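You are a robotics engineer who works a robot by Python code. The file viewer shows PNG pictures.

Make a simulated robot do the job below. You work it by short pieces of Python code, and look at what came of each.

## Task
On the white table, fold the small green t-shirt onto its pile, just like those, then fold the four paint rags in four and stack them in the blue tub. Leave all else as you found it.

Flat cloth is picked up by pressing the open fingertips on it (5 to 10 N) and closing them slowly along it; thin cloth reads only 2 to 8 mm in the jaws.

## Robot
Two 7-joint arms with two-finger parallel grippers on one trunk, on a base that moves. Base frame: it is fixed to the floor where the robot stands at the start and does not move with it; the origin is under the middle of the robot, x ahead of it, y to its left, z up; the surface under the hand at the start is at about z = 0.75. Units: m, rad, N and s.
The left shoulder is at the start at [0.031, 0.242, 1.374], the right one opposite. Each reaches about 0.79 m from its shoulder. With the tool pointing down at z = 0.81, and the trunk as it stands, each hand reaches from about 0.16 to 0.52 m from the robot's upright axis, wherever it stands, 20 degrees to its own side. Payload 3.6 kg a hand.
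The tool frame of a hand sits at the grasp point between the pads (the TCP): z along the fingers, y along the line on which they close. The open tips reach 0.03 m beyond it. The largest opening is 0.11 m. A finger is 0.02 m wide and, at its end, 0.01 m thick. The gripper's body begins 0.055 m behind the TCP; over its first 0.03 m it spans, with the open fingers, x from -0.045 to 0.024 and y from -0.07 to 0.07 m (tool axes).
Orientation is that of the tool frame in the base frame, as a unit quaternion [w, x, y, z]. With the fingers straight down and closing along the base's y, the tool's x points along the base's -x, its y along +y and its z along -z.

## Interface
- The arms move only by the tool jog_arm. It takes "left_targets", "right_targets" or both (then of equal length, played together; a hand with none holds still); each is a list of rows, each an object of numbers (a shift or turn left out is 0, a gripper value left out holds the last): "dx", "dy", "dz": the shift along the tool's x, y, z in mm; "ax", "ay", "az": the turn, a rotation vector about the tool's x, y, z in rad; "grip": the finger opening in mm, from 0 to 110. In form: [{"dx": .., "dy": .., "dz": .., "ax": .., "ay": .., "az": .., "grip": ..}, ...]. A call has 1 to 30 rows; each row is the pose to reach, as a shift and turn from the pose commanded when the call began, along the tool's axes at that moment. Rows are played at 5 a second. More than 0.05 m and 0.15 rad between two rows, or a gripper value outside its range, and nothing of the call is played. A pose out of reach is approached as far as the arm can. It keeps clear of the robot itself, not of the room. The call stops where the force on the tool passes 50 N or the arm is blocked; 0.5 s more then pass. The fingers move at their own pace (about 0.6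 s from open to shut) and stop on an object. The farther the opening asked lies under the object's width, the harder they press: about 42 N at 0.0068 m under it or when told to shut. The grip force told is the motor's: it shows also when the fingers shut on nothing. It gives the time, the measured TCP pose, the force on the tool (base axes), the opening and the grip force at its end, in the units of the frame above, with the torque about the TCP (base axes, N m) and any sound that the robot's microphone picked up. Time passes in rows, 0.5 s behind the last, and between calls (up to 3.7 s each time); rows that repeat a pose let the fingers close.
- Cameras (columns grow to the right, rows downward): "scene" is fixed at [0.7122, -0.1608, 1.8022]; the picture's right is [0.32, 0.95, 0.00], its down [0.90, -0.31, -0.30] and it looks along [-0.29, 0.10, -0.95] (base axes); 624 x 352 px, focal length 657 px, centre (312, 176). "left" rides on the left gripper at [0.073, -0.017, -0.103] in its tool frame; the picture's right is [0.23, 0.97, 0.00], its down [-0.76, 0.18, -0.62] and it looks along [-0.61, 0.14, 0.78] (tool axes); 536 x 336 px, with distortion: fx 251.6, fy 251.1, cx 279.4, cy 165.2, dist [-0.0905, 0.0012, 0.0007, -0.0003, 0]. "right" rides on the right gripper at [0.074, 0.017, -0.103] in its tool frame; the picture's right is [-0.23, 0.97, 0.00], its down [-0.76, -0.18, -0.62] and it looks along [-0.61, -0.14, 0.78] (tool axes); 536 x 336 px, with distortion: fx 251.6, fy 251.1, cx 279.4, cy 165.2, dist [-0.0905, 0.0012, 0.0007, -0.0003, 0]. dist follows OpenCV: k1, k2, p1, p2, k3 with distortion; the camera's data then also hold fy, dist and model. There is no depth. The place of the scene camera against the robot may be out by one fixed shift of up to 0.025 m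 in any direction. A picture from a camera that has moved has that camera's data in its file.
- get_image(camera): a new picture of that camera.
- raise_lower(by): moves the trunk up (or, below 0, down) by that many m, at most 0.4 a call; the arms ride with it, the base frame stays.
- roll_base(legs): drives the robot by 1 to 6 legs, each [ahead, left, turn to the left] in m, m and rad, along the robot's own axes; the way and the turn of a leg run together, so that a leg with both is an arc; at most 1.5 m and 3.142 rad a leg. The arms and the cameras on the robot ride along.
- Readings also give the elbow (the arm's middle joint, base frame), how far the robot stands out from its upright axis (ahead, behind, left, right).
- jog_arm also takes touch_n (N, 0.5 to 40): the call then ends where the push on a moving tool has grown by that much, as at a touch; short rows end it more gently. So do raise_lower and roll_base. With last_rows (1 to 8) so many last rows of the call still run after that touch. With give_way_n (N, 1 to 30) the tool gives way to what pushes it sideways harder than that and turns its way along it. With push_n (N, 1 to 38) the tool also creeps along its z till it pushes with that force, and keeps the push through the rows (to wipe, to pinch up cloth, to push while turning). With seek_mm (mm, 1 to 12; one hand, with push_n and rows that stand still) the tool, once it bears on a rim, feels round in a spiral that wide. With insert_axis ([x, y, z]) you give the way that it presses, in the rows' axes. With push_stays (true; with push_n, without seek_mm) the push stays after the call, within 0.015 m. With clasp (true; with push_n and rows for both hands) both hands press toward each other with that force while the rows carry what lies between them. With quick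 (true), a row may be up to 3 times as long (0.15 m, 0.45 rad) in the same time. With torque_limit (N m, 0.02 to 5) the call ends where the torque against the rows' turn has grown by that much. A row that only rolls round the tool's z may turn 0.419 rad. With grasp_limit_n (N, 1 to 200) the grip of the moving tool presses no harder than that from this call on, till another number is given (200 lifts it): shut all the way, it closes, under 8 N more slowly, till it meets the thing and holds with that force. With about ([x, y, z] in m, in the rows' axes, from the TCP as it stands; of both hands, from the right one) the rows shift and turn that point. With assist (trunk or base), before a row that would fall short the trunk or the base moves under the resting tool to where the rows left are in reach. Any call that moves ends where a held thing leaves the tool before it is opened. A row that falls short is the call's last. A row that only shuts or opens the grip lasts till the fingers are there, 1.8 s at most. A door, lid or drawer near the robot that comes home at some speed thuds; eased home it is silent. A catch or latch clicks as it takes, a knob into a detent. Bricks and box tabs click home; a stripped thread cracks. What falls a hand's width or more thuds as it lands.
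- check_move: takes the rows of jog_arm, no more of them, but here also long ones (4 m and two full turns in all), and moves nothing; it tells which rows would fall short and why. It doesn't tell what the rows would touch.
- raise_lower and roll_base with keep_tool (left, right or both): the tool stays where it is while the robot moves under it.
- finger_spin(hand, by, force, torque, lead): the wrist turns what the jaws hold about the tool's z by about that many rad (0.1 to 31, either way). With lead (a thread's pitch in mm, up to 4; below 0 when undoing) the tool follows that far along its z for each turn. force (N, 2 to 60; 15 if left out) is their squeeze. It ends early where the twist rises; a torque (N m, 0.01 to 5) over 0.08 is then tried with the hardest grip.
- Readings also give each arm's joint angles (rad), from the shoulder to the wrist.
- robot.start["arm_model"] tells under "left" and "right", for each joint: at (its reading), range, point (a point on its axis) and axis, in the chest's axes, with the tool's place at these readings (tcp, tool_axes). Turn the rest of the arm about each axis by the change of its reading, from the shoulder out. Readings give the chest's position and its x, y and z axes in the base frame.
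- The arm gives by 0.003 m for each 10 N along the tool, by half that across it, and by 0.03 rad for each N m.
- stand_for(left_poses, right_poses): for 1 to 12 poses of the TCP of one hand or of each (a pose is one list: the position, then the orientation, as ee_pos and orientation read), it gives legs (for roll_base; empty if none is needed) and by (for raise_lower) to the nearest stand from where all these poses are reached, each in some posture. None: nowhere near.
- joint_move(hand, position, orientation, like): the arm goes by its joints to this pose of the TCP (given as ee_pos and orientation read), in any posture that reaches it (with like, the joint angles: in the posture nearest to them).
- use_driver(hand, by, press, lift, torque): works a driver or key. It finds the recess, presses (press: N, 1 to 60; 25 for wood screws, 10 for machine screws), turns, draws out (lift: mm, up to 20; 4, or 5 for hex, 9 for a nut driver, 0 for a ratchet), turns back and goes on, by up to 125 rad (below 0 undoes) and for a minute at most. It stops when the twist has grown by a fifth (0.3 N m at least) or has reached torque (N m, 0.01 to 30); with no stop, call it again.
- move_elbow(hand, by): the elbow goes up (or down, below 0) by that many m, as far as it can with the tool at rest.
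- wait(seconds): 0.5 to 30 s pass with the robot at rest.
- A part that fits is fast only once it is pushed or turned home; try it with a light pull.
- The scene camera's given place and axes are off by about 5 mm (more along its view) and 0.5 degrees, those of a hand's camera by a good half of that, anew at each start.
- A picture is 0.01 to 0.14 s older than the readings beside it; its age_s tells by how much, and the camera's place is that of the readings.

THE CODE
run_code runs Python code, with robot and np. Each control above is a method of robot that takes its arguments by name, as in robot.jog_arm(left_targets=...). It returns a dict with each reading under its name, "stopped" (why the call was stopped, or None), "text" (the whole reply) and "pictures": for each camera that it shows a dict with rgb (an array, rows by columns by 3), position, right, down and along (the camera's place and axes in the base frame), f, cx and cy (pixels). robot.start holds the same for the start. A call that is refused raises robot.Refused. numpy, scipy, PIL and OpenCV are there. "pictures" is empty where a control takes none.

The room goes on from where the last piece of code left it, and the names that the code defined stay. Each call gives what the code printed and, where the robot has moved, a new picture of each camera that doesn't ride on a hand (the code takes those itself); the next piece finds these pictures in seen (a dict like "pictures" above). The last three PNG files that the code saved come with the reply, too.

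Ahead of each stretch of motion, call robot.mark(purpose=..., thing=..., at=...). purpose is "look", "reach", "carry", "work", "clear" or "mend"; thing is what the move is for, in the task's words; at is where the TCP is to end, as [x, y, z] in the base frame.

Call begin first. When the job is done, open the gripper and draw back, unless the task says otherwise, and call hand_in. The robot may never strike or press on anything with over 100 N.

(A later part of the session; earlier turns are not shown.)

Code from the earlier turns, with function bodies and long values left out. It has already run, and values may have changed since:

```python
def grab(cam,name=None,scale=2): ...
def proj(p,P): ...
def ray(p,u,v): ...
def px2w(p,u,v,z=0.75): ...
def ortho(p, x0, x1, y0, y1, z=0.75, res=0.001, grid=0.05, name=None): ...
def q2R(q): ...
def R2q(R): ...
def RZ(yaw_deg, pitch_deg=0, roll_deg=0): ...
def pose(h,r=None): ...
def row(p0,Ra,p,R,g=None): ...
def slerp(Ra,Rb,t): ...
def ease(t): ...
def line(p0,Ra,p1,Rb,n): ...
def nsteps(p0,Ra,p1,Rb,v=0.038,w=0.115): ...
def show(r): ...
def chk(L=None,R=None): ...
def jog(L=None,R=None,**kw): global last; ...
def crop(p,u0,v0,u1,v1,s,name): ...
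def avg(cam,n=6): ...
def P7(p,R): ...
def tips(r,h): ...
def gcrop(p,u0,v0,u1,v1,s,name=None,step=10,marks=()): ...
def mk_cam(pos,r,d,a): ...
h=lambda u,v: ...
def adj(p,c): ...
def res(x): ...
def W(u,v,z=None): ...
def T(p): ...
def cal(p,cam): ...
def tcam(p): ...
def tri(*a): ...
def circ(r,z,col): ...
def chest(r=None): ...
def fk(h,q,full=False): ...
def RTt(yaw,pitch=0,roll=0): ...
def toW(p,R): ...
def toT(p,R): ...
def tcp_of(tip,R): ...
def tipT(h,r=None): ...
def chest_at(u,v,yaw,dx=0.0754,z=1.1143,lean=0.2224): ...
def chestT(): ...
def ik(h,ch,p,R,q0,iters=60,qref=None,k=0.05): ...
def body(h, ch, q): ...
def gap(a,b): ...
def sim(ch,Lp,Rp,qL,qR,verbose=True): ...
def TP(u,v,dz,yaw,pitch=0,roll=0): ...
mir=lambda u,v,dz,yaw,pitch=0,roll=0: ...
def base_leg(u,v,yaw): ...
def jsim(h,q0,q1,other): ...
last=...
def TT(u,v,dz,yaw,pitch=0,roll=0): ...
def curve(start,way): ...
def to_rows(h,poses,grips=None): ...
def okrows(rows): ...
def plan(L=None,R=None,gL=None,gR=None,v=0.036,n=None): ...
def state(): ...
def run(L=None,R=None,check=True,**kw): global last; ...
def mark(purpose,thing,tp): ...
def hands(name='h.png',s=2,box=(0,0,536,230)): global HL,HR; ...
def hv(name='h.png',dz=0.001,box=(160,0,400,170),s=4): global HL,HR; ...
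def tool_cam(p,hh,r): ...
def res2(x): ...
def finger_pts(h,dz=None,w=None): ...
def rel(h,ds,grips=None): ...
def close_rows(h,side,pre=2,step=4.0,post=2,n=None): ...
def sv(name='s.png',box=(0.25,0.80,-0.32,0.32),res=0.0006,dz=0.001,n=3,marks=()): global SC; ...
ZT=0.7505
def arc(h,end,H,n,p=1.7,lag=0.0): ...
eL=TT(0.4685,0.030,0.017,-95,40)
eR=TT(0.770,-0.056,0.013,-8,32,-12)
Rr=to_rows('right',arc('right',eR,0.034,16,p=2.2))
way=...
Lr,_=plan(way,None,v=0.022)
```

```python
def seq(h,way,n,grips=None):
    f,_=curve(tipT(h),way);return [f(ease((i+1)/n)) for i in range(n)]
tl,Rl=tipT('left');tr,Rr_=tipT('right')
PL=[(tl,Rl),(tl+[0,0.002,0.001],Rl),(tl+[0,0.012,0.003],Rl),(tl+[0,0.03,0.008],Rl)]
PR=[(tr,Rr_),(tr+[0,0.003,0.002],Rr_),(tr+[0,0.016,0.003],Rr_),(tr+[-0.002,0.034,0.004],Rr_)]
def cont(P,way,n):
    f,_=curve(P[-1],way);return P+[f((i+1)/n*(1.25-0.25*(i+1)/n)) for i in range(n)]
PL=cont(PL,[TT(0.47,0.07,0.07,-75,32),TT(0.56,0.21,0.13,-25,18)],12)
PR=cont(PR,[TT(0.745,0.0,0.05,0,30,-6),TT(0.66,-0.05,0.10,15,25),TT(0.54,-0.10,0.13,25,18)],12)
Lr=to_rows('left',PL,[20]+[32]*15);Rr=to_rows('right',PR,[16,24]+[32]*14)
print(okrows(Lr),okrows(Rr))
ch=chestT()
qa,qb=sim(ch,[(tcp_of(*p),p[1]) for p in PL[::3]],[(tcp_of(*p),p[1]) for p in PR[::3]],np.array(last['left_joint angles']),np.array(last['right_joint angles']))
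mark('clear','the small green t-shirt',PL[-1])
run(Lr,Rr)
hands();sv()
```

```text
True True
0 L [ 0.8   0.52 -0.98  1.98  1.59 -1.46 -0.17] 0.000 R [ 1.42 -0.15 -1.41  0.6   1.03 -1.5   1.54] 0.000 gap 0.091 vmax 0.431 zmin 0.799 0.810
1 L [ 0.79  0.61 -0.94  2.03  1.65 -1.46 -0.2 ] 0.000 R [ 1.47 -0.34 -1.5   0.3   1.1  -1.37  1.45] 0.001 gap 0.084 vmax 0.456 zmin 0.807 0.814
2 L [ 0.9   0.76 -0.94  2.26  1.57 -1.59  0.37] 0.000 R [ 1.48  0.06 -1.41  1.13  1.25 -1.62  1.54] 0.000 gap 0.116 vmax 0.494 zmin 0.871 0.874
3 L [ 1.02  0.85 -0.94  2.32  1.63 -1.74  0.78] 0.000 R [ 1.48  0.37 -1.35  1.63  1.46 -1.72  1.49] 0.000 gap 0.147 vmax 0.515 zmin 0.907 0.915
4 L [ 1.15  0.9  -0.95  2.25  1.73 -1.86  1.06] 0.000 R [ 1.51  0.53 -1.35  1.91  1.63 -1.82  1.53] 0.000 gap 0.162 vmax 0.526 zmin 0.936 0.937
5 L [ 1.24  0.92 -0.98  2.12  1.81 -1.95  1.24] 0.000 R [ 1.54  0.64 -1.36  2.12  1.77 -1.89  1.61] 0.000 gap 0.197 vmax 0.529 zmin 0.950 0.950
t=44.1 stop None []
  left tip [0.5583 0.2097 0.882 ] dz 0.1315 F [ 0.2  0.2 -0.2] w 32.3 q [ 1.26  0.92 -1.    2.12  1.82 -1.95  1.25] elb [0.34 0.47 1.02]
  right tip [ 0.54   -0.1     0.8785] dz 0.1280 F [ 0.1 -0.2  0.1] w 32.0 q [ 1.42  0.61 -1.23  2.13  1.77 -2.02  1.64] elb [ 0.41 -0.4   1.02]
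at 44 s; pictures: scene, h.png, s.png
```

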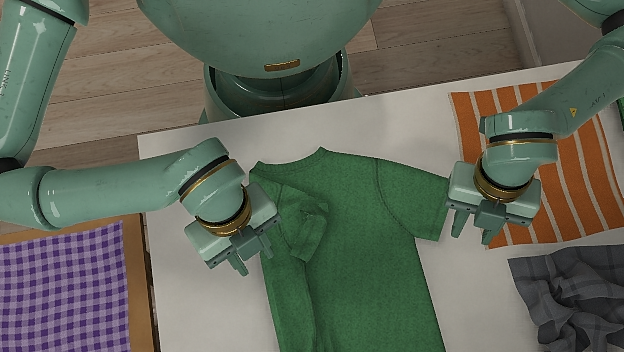

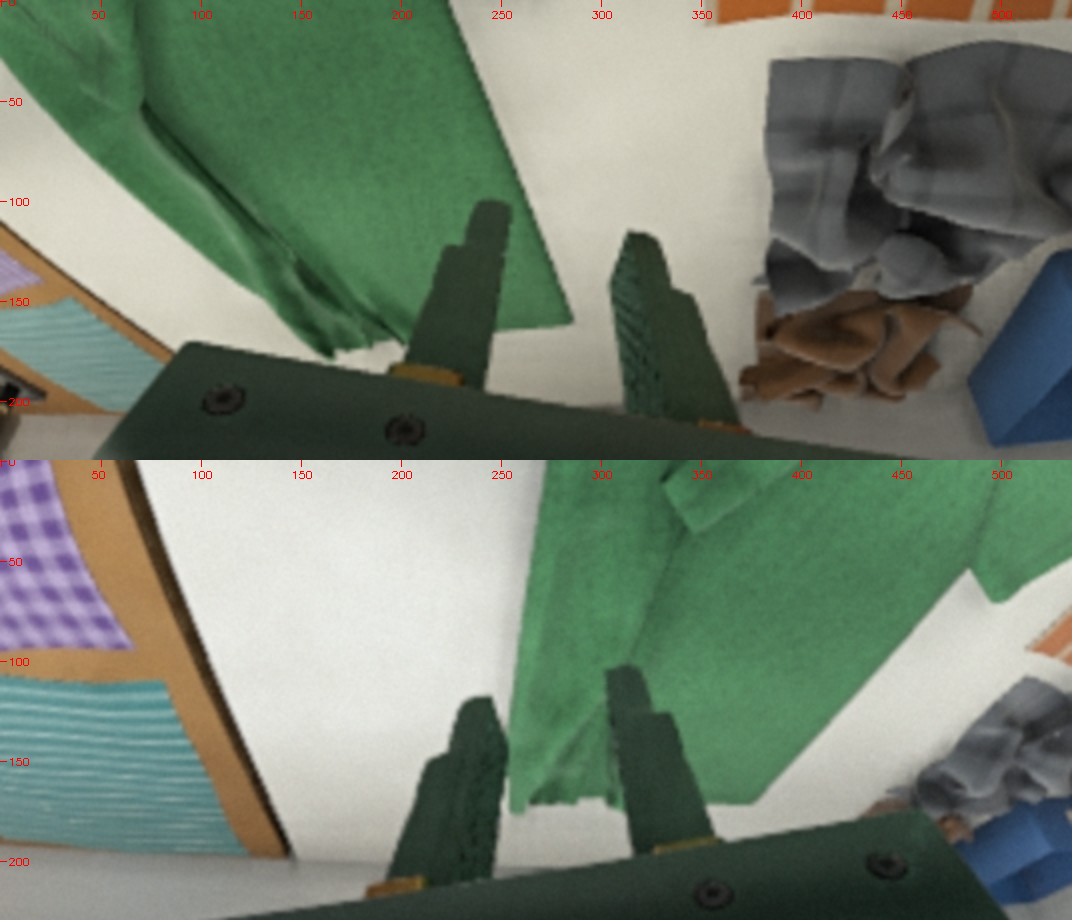

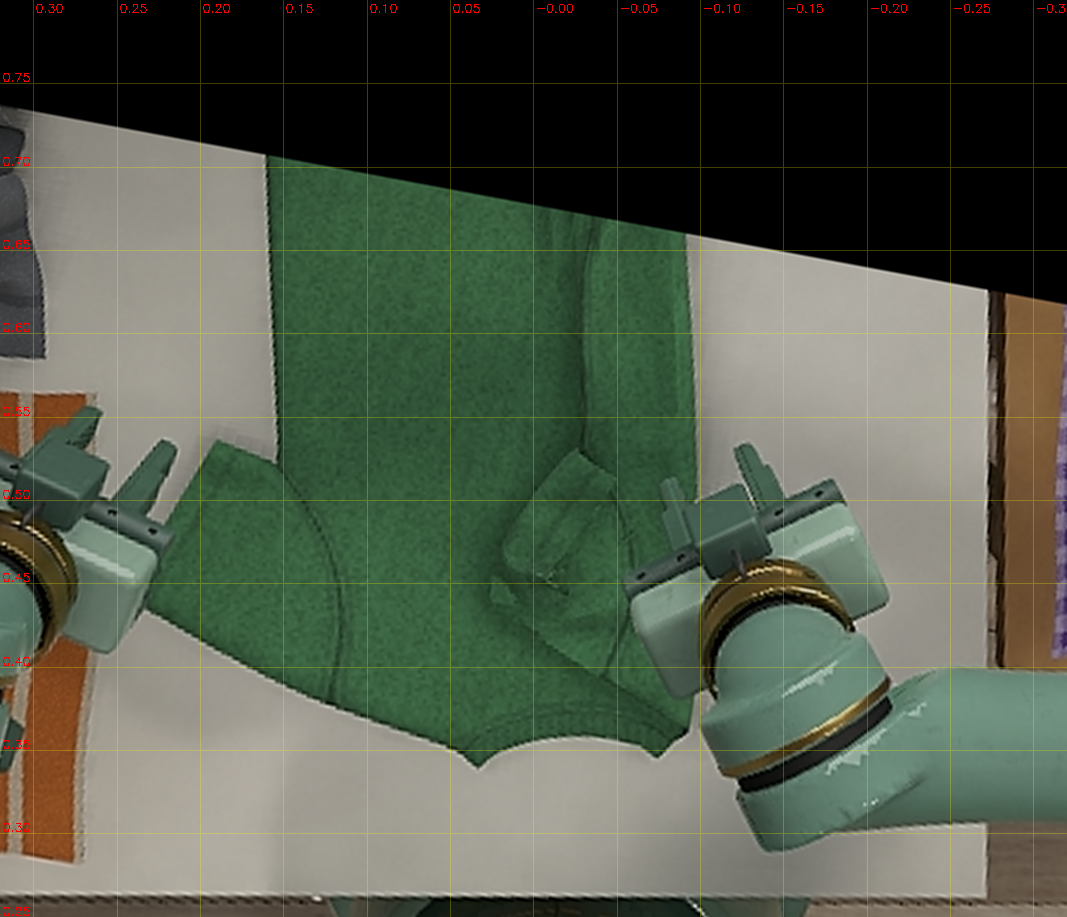

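```python
HL=tcam(cal(avg('left',5),'left'));HR=tcam(cal(avg('right',5),'right'))
ortho(HL,0.55,0.87,-0.16,0.22,z=ZT+0.003,res=0.0004,grid=0.05,name='a.png')
ortho(HR,0.55,0.87,-0.16,0.22,z=ZT+0.003,res=0.0004,grid=0.05,name='b.png')
HLa,HRa=HL,HR
print(px2w(HL,286,161.5,ZT+0.001))
gcrop(HL,100,100,260,200,7,'c.png')
```

```text
[0.78008164 0.16203811 0.7515    ]
at 44 s; pictures: a.png, b.png, c.png
```

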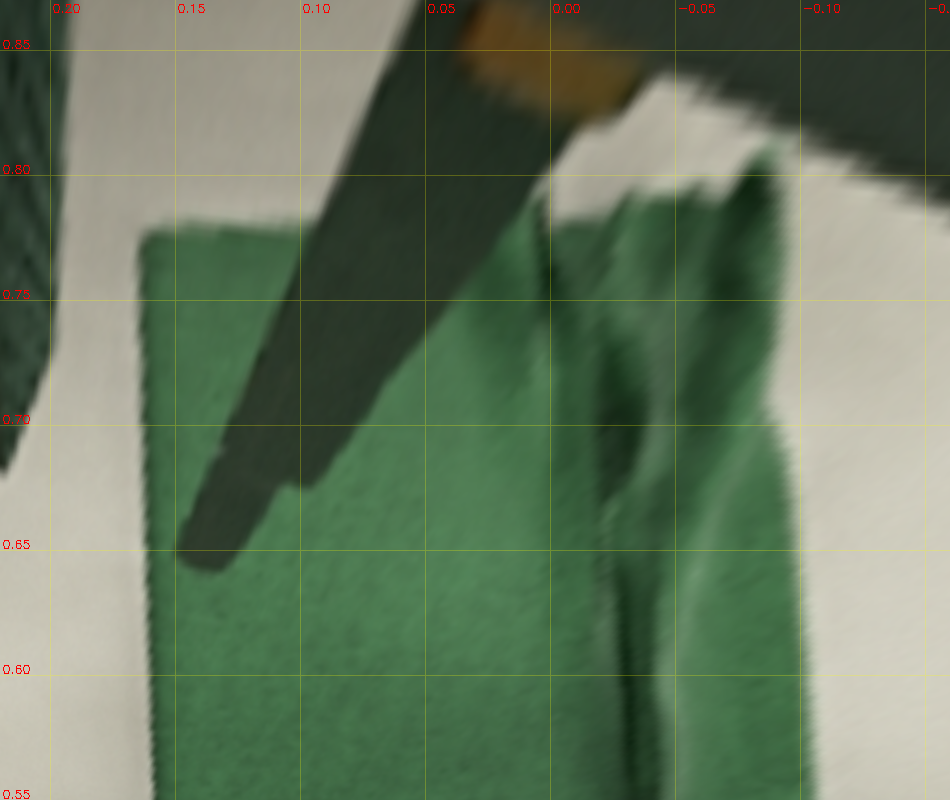

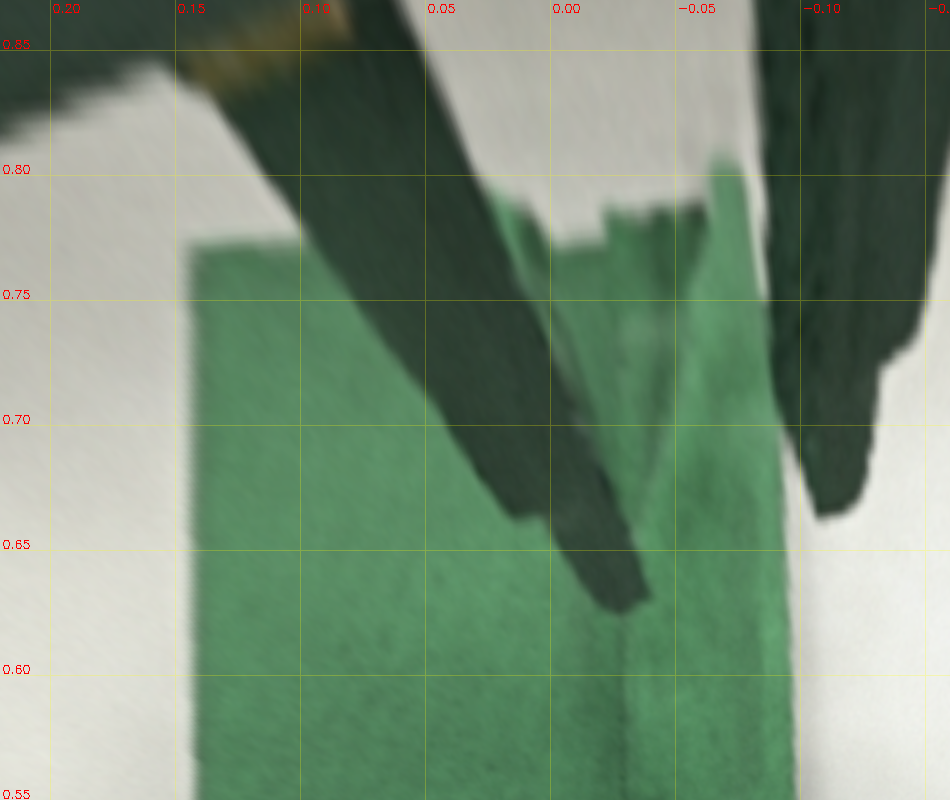

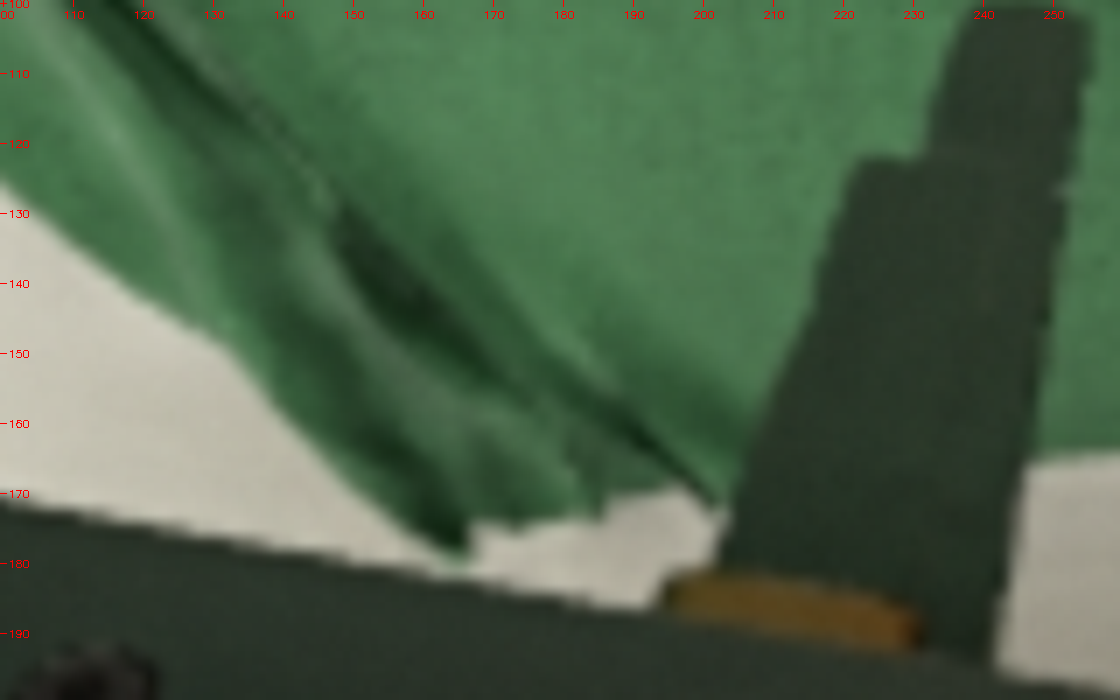

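```python
way=[TT(0.70,0.06,0.075,-20,28),TT(0.772,-0.010,0.018,-15,33)]
Lr,_=plan(way,None,gL=0)
mark('mend','the small green t-shirt: smooth the hem',way[-1])
run(Lr,None)
hv(s=3,box=(120,0,420,170))
ortho(HL,0.68,0.85,-0.12,0.12,z=ZT+0.003,res=0.0003,grid=0.02,name='a.png');
```

```text
t=46.5 stop None []
  left tip [ 0.7732 -0.0091  0.7687] dz 0.0182 F [0.1 0.1 0.4] w 0.0 q [ 1.3  -0.02 -1.11  0.86  0.94 -1.26  0.93] elb [0.43 0.2  0.97]
  right tip [ 0.5401 -0.0999  0.8785] dz 0.1280 F [-0.1  0.1 -0.1] w 32.0 q [ 1.42  0.61 -1.23  2.13  1.77 -2.02  1.64] elb [ 0.41 -0.4   1.02]
at 46 s; pictures: scene, h.png, a.png
```

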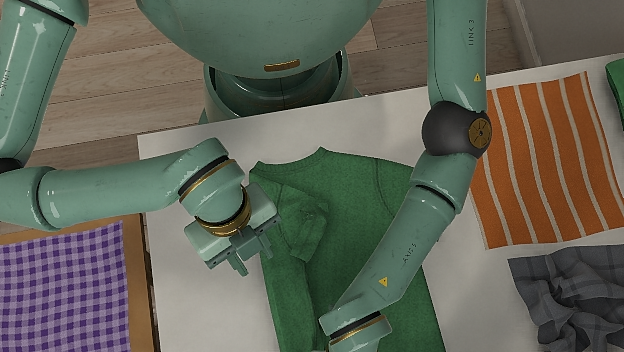

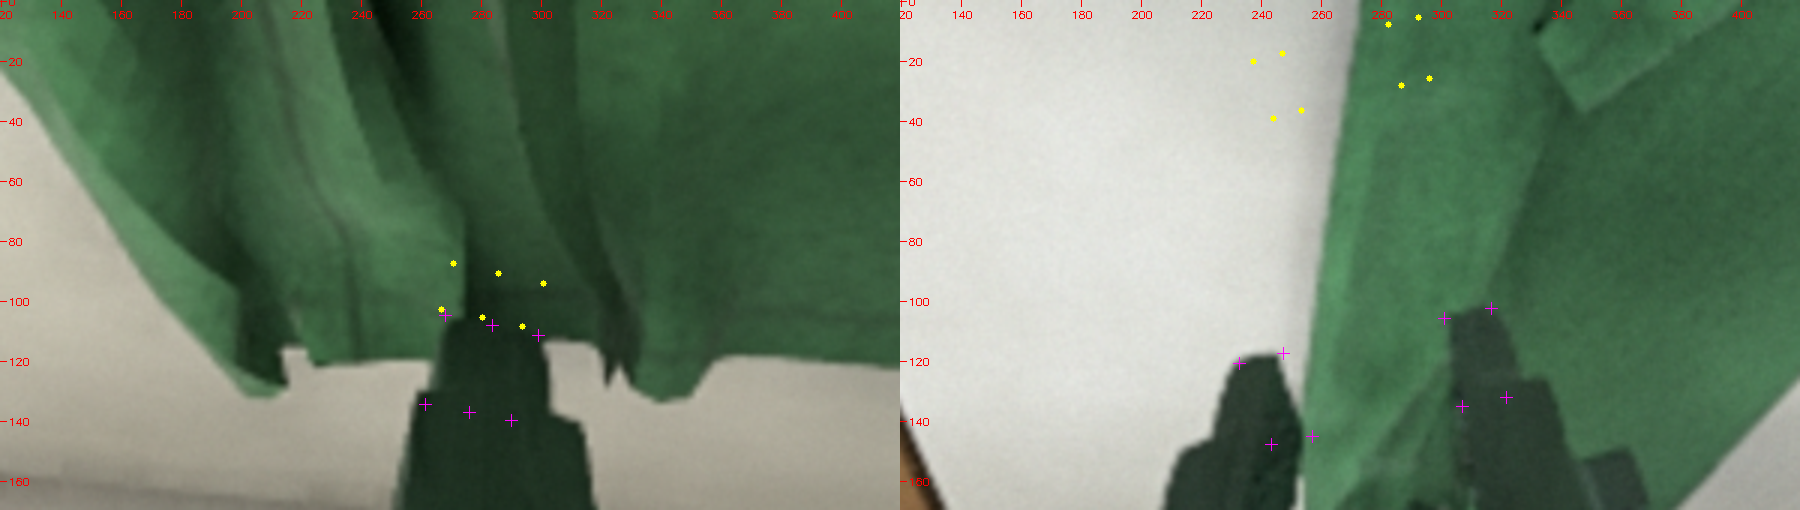

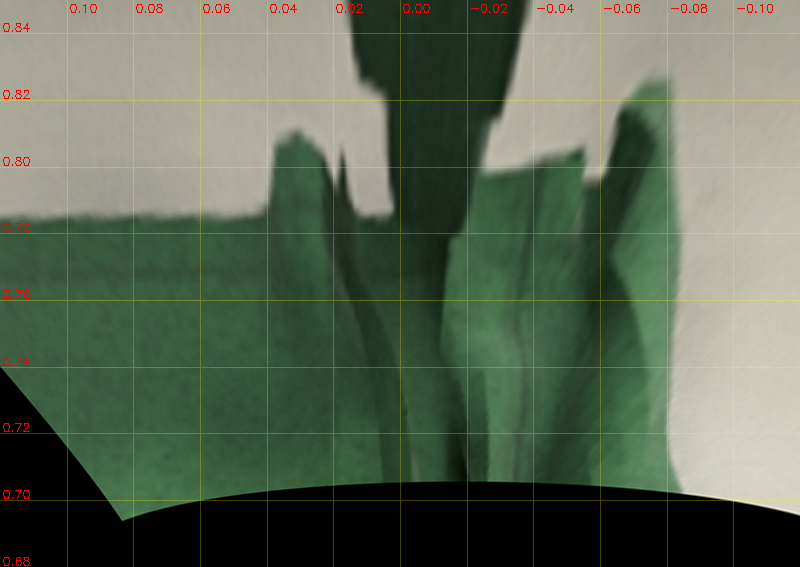

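```python
ds=[(-0.003,0,-0.005),(-0.004,0,-0.008)]+[(-0.004,0,-0.008)]*3+[(-0.004,-0.0045*(i+1),-0.008) for i in range(5)]
run(rel('left',ds),None,push_n=4)
hv(s=3,box=(120,0,536,170),dz=None)
ortho(HL,0.68,0.85,-0.12,0.12,z=ZT+0.003,res=0.0003,grid=0.02,name='a.png');sv()
```

```text
t=49.0 stop None []
  left tip [ 0.7721 -0.0321  0.7568] dz 0.0063 F [0.2 1.3 2.7] w 0.0 q [ 1.3  -0.11 -1.12  0.74  0.9  -1.19  0.92] elb [0.43 0.18 0.98]
  right tip [ 0.5399 -0.0999  0.8786] dz 0.1281 F [-0.3 -0.  -0.1] w 32.0 q [ 1.42  0.61 -1.23  2.13  1.77 -2.02  1.64] elb [ 0.41 -0.4   1.02]
at 49 s; pictures: scene, a.png, s.png
```

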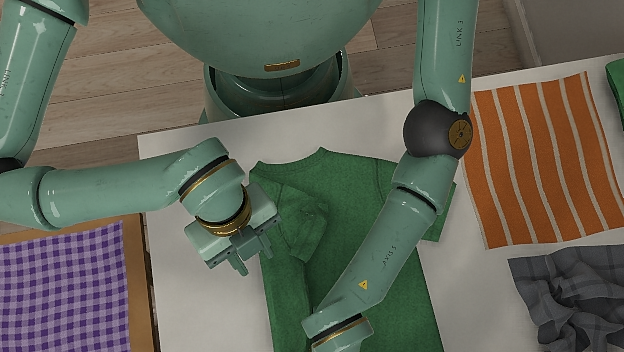

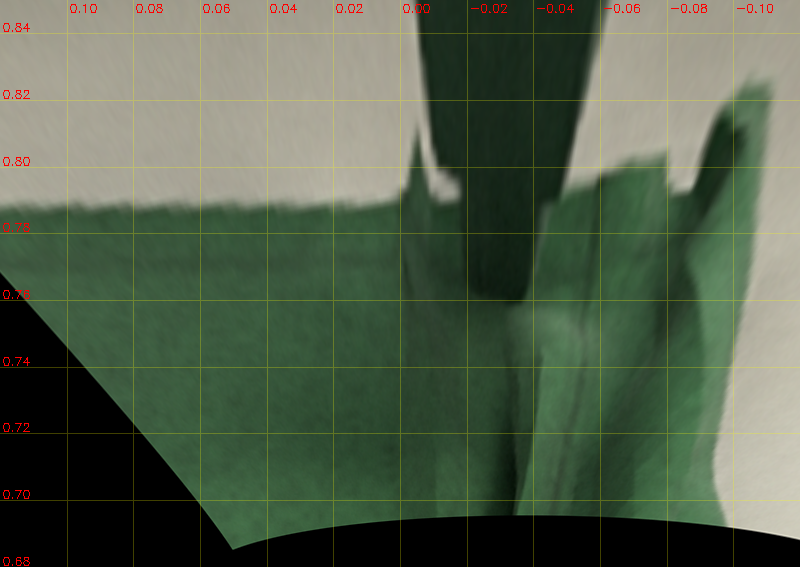

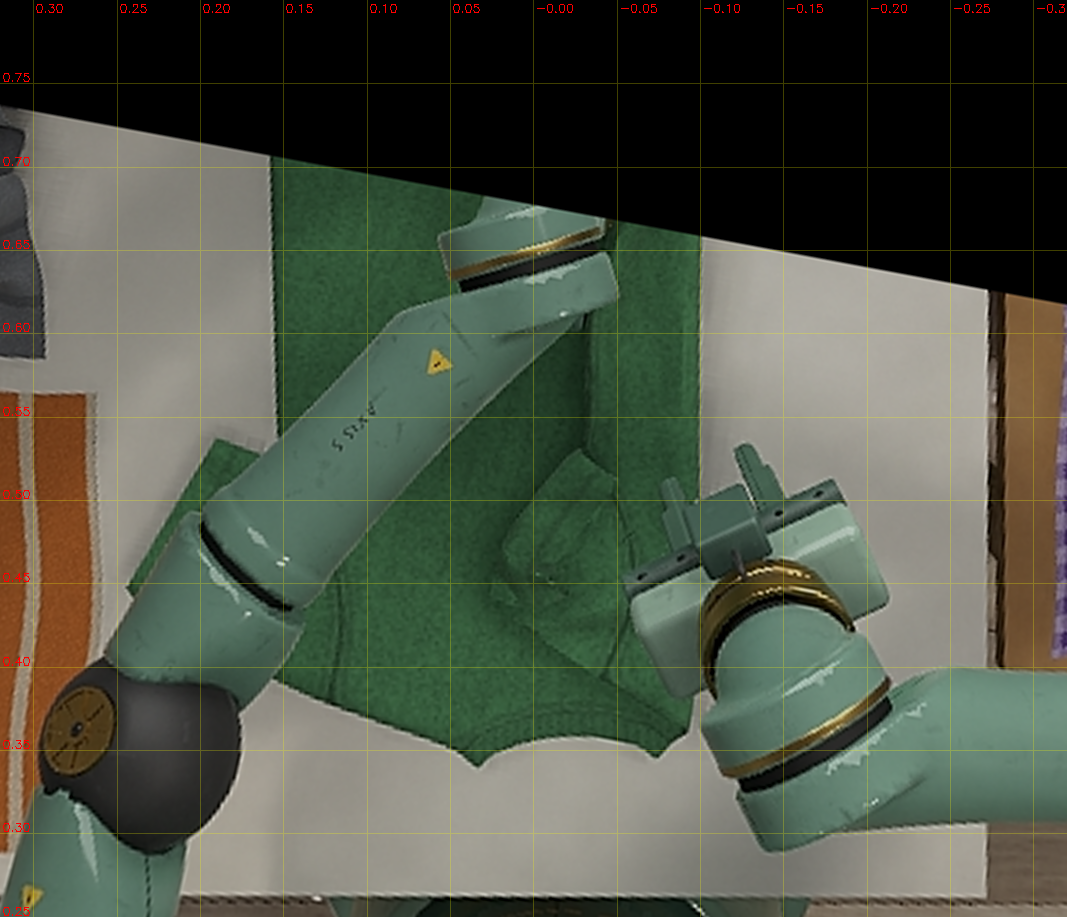

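```python
tl,Rl=tipT('left')
Lw=[(tl+[-0.004,0.002,0.03],Rl),TT(0.765,0.06,0.055,-14,29),TT(0.768,0.140,0.016,-12,27)]
Rw=[TT(0.47,-0.02,0.10,42,22),TT(0.45,0.16,0.055,60,27),TT(0.453,0.215,0.016,62,28)]
n=16
PL=seq('left',Lw,11);PL+=[PL[-1]]*(n-11);PR=seq('right',Rw,n)
Lr=to_rows('left',PL,[0,0,0,16]+[31]*(n-4));Rr=to_rows('right',PR)
print(okrows(Lr),okrows(Rr))
ch=chestT()
def simP(PL,PR,k=3):
    f=lambda P:None if P is None else [(tcp_of(*p),p[1]) for p in P[::-1][::k][::-1]]
    return sim(chestT(),f(PL),f(PR),np.array(last['left_joint angles']),np.array(last['right_joint angles']))
simP(PL,PR)
mark('reach','the small green t-shirt: left sleeve and hem corner',Rw[-1])
run(Lr,Rr)
hv(s=3)
```

```text
True True
0 L [ 1.37 -0.06 -1.27  0.81  1.03 -1.2   1.  ] 0.000 R [ 1.4   0.6  -1.24  2.16  1.75 -2.02  1.63] 0.000 gap 0.087 vmax 0.295 zmin 0.821 0.944
1 L [ 1.39  0.06 -1.24  0.99  1.11 -1.34  1.05] 0.000 R [ 1.34  0.52 -1.29  2.26  1.66 -2.02  1.62] 0.000 gap 0.113 vmax 0.295 zmin 0.852 0.927
2 L [ 1.37  0.25 -1.19  1.12  1.23 -1.42  0.99] 0.000 R [ 1.27  0.34 -1.34  2.19  1.52 -1.99  1.51] 0.000 gap 0.142 vmax 0.347 zmin 0.864 0.905
3 L [ 1.33  0.33 -1.17  1.11  1.24 -1.36  0.9 ] 0.000 R [ 1.2   0.11 -1.37  1.99  1.37 -1.9   1.32] 0.000 gap 0.116 vmax 0.373 zmin 0.838 0.881
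4 L [ 1.32  0.35 -1.17  1.1   1.23 -1.34  0.88] 0.000 R [ 1.16 -0.07 -1.41  1.75  1.23 -1.75  1.14] 0.000 gap 0.077 vmax 0.377 zmin 0.829 0.861
5 L [ 1.32  0.35 -1.17  1.1   1.23 -1.34  0.88] 0.000 R [ 1.18 -0.17 -1.5   1.54  1.14 -1.55  1.04] 0.000 gap 0.070 vmax 0.377 zmin 0.829 0.828
t=52.7 stop None []
  left tip [0.7688 0.1392 0.7658] dz 0.0153 F [ 0.3  0.3 -0.1] w 30.7 q [ 1.23  0.3  -0.98  1.1   1.13 -1.42  0.83] elb [0.42 0.31 0.96]
  right tip [0.4517 0.2141 0.7654] dz 0.0149 F [-0.2  0.1  0.3] w 32.0 q [ 1.11 -0.18 -1.44  1.54  1.12 -1.61  1.01] elb [ 0.39 -0.16  0.92]
at 53 s; pictures: scene, h.png
```

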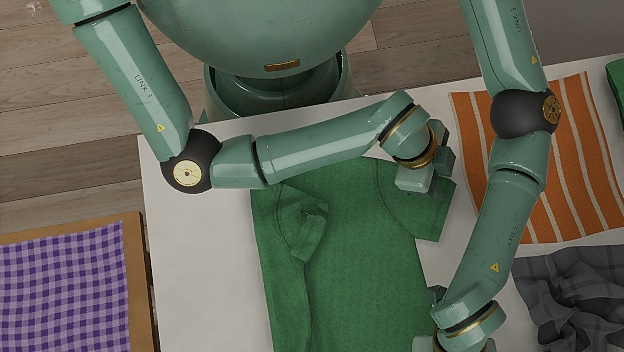

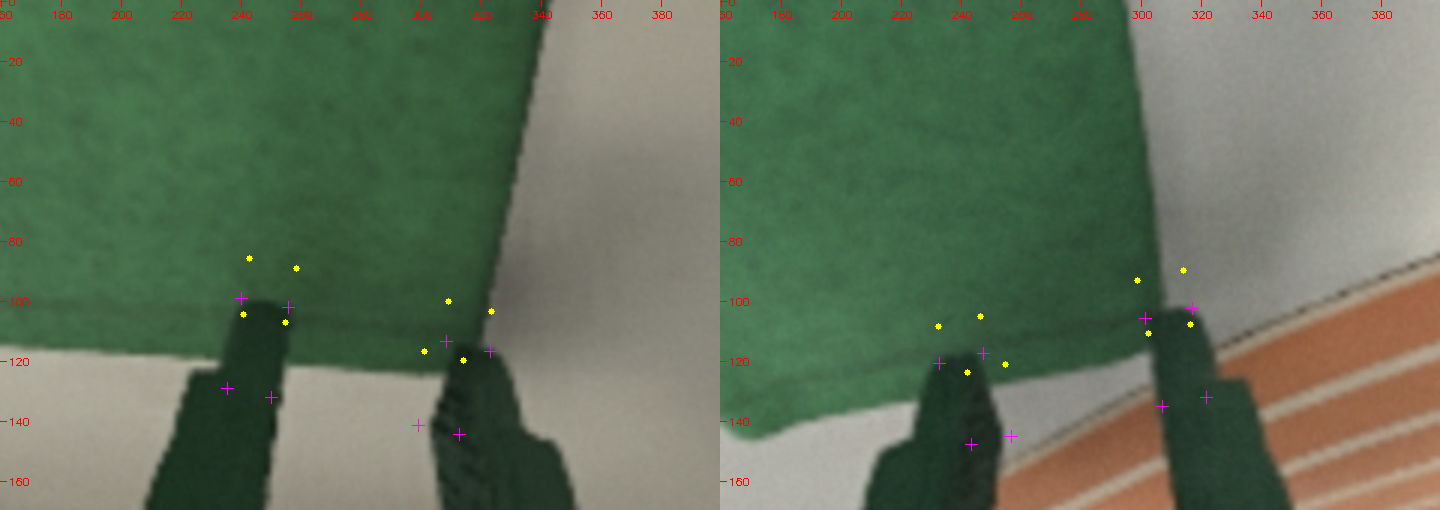

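```python
def pinch_rows(h,side,d=(0,0,-0.008),pre=6,n=6,post=1,wend=3.5):
    t,R=tipT(h);w0=last[h+'_gripper_width']*1000;d=np.array(d,float);y=R.apply([0,1,0])
    P=[(t+d*0.6,R)]+[(t+d,R)]*(pre-1);G=[None]*pre
    tot=side*(w0-wend)/2000
    P[-1]=(t+d+y*tot/n,R)
    for i in range(n):
        P.append((t+d+y*tot*min(1,(i+2)/n),R));G.append(max(0.0,w0*(1-(i+1)/n)))
    P+=[P[-1]]*post;G+=[0.0]*post
    return to_rows(h,P,G)
mark('work','the small green t-shirt: pinch left sleeve and hem corner',TT(0.468,0.21,0.005,62,28))
run(pinch_rows('left',-1,(0,0.002,-0.007)),pinch_rows('right',-1,(0.002,-0.001,-0.007)),push_n=7)
hv(s=3,dz=None);sv()
```

```text
t=55.6 stop None []
  left tip [0.7691 0.1284 0.7556] dz 0.0051 F [0.1 2.  7.3] w 1.9 q [ 1.22  0.26 -0.99  1.06  1.09 -1.39  0.83] elb [0.42 0.29 0.96]
  right tip [0.4673 0.2127 0.7517] dz 0.0012 F [-1.6  0.7  7.2] w 2.9 q [ 1.11 -0.17 -1.44  1.48  1.09 -1.53  0.93] elb [ 0.39 -0.17  0.92]
at 56 s; pictures: scene, h.png, s.png
```

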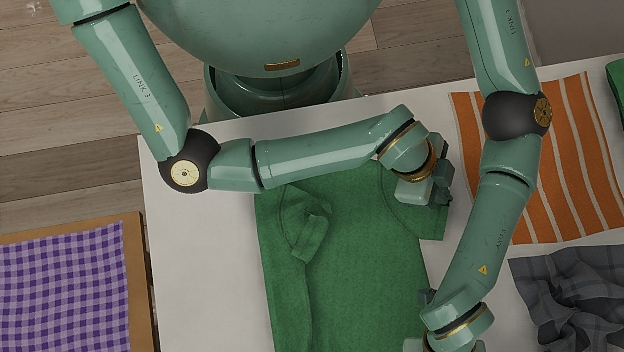

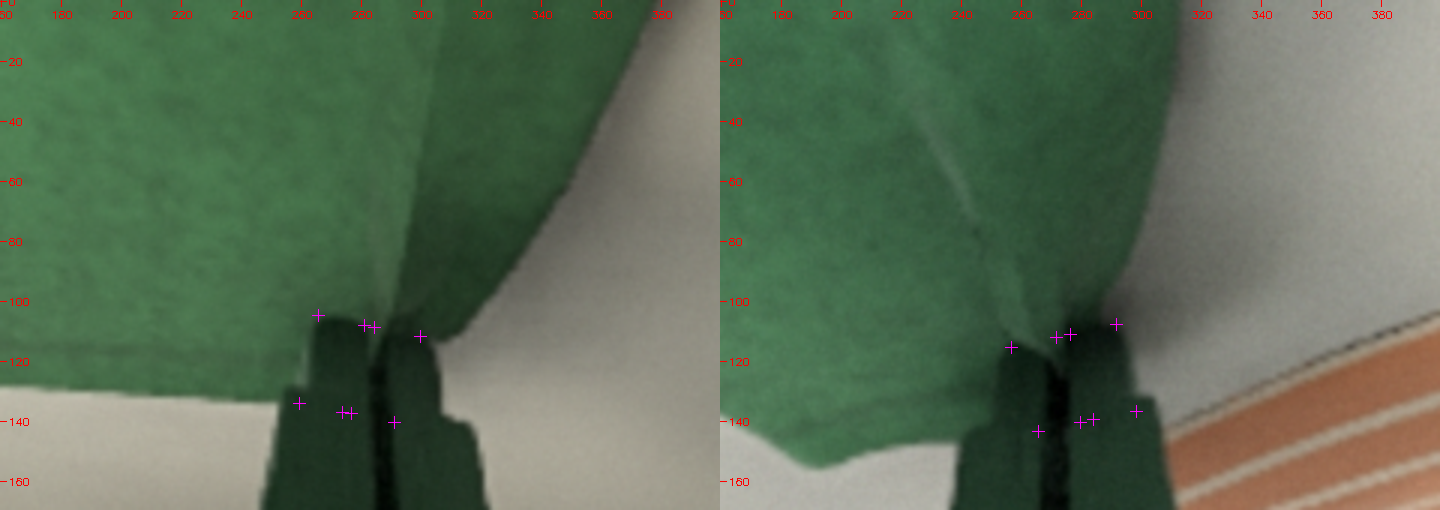

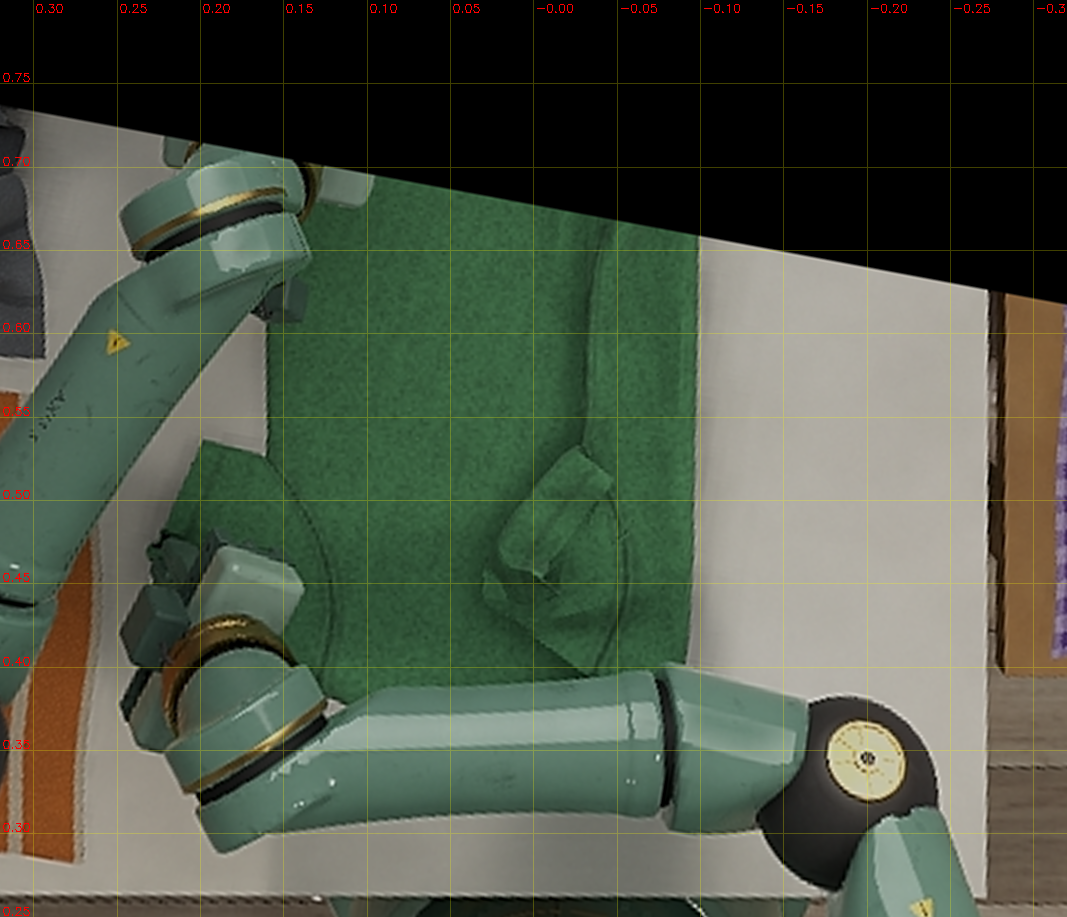

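```python
eR=TT(0.452,-0.003,0.024,95,40);eL=TT(0.767,0.035,0.017,8,32,12)
Rr=to_rows('right',arc('right',eR,0.092,16));Lr=to_rows('left',arc('left',eL,0.038,16,p=2.2))
print(okrows(Lr),okrows(Rr))
mark('work','the small green t-shirt: fold the left side in',eR)
run(Lr,Rr)
hands();sv(box=(0.28,0.72,-0.2,0.2),res=0.0004)
```

```text
True True
t=59.3 stop None []
  left tip [0.7678 0.034  0.764 ] dz 0.0135 F [0.1 0.3 0.2] w 1.6 q [ 1.36 -0.23 -1.12  0.54  0.77 -1.53  1.46] elb [0.43 0.14 1.  ]
  right tip [ 0.4534 -0.0043  0.772 ] dz 0.0215 F [-0.1  0.4  0.5] w 2.6 q [ 0.94  0.62 -1.15  2.03  1.58 -1.29 -0.13] elb [ 0.34 -0.41  0.92]
at 60 s; pictures: scene, h.png, s.png
```

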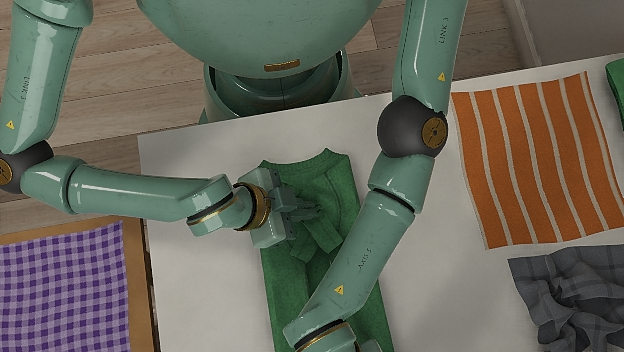

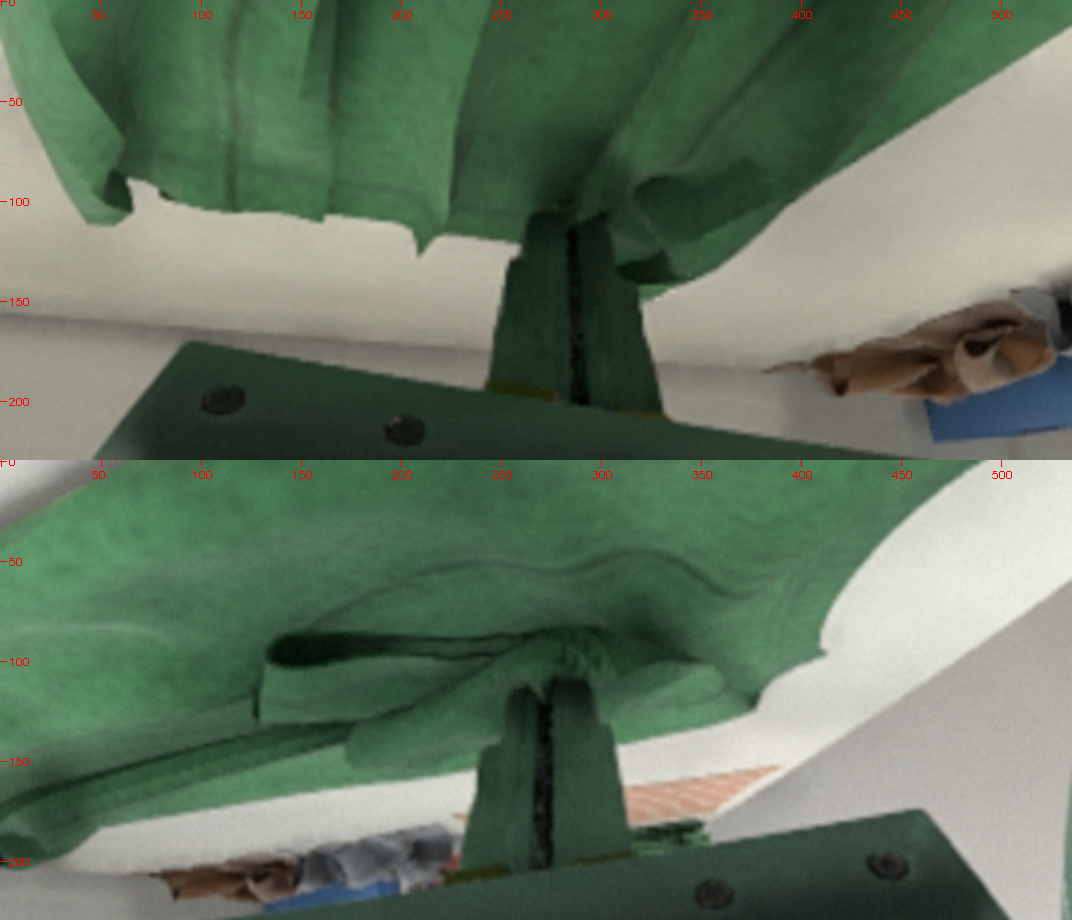

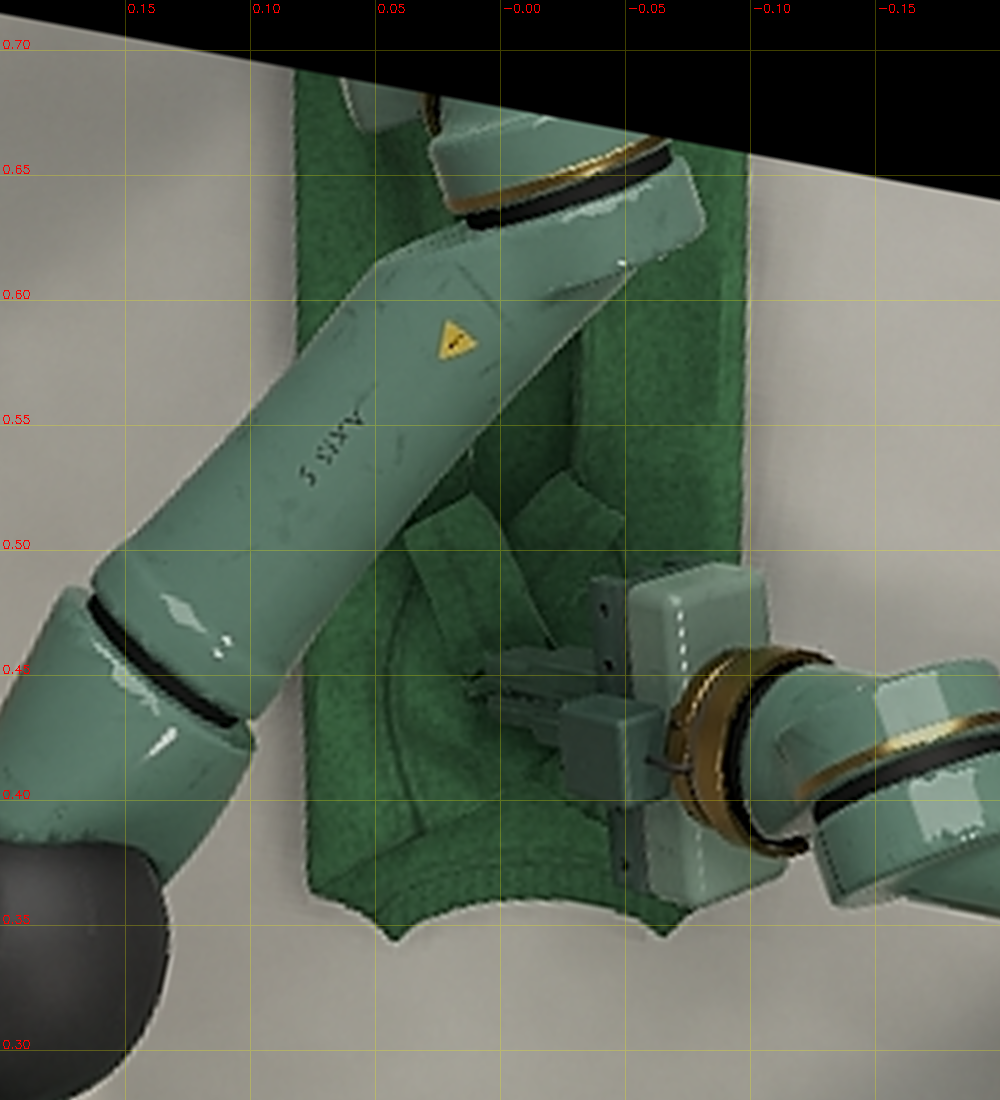

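```python
tl,Rl=tipT('left');tr,Rr_=tipT('right')
PL=[(tl+[0,0,0.001],Rl),(tl+[0,-0.004,0.004],Rl),(tl+[0,-0.014,0.009],Rl),(tl+[-0.002,-0.022,0.022],Rl)]
PR=[(tr,Rr_),(tr+[0,-0.003,0.001],Rr_),(tr+[0,-0.016,0.002],Rr_),(tr+[0,-0.034,0.008],Rr_)]
PL=cont(PL,[TT(0.75,0.025,0.075,-5,28,6),TT(0.71,0.075,0.095,-30,25)],10)
PR=cont(PR,[TT(0.48,-0.07,0.085,75,32),TT(0.60,-0.10,0.11,45,26),TT(0.71,-0.09,0.095,30,25)],10)
Lr=to_rows('left',PL,[14,26]+[36]*12);Rr=to_rows('right',PR,[20,30]+[36]*12)
print(okrows(Lr),okrows(Rr));simP(PL,PR)
if okrows(Lr) and okrows(Rr):
    mark('clear','the small green t-shirt',PL[-1])
    run(Lr,Rr)
    hands();sv(box=(0.28,0.72,-0.2,0.2),res=0.0004)
```

```text
True False
0 L [ 1.44 -0.23 -1.39  0.51  1.02 -1.48  1.52] 0.000 R [ 0.94  0.63 -1.15  2.03  1.59 -1.29 -0.13] 0.000 gap 0.091 vmax 0.295 zmin 0.817 0.806
1 L [ 1.49 -0.13 -1.41  0.75  1.15 -1.59  1.54] 0.000 R [ 1.01  0.77 -1.12  2.19  1.6  -1.36  0.1 ] 0.000 gap 0.109 vmax 0.295 zmin 0.854 0.851
2 L [ 1.49  0.12 -1.34  1.12  1.28 -1.61  1.36] 0.000 R [ 1.2   0.77 -1.13  2.19  1.59 -1.56  0.67] 0.000 gap 0.131 vmax 0.304 zmin 0.889 0.910
3 L [ 1.48  0.28 -1.29  1.31  1.4  -1.57  1.11] 0.000 R [ 1.33  0.63 -1.15  1.88  1.58 -1.66  0.9 ] 0.000 gap 0.100 vmax 0.356 zmin 0.904 0.924
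4 L [ 1.45  0.41 -1.25  1.42  1.51 -1.54  0.87] 0.000 R [ 1.38  0.41 -1.14  1.43  1.47 -1.61  0.87] 0.000 gap 0.072 vmax 0.395 zmin 0.910 0.910
at 60 s; pictures: none, as the robot has not moved
```

```python
def both(PL0,Lw,PR0,Rw,n=6):
    while n<30:
        PL=cont(PL0,Lw,n) if PL0 else None;PR=cont(PR0,Rw,n) if PR0 else None
        if all(P is None or okrows(to_rows(h,P)) for h,P in(('left',PL),('right',PR))): return PL,PR
        n+=1
    raise Exception('too long')
PL,PR=both(PL[:4],[TT(0.75,0.025,0.075,-5,28,6),TT(0.71,0.075,0.095,-30,25)],PR[:4],[TT(0.48,-0.07,0.085,75,32),TT(0.60,-0.10,0.11,45,26),TT(0.71,-0.09,0.095,30,25)],11)
n=len(PL);print(n)
Lr=to_rows('left',PL,[14,26]+[36]*(n-2));Rr=to_rows('right',PR,[20,30]+[36]*(n-2))
mark('clear','the small green t-shirt',PL[-1])
run(Lr,Rr)
hands();sv(box=(0.28,0.72,-0.2,0.2),res=0.0004)
```

```text
15
t=63.8 stop None []
  left tip [0.7099 0.0752 0.8449] dz 0.0944 F [ 0.2 -0.1 -0.1] w 35.8 q [ 1.23  0.29 -0.87  1.42  1.37 -1.82  0.84] elb [0.42 0.31 0.96]
  right tip [ 0.7102 -0.0884  0.8458] dz 0.0953 F [-0.2 -0.   0.1] w 35.8 q [ 1.39  0.4  -1.15  1.43  1.48 -1.61  0.87] elb [ 0.43 -0.35  1.  ]
at 64 s; pictures: scene, h.png, s.png
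```

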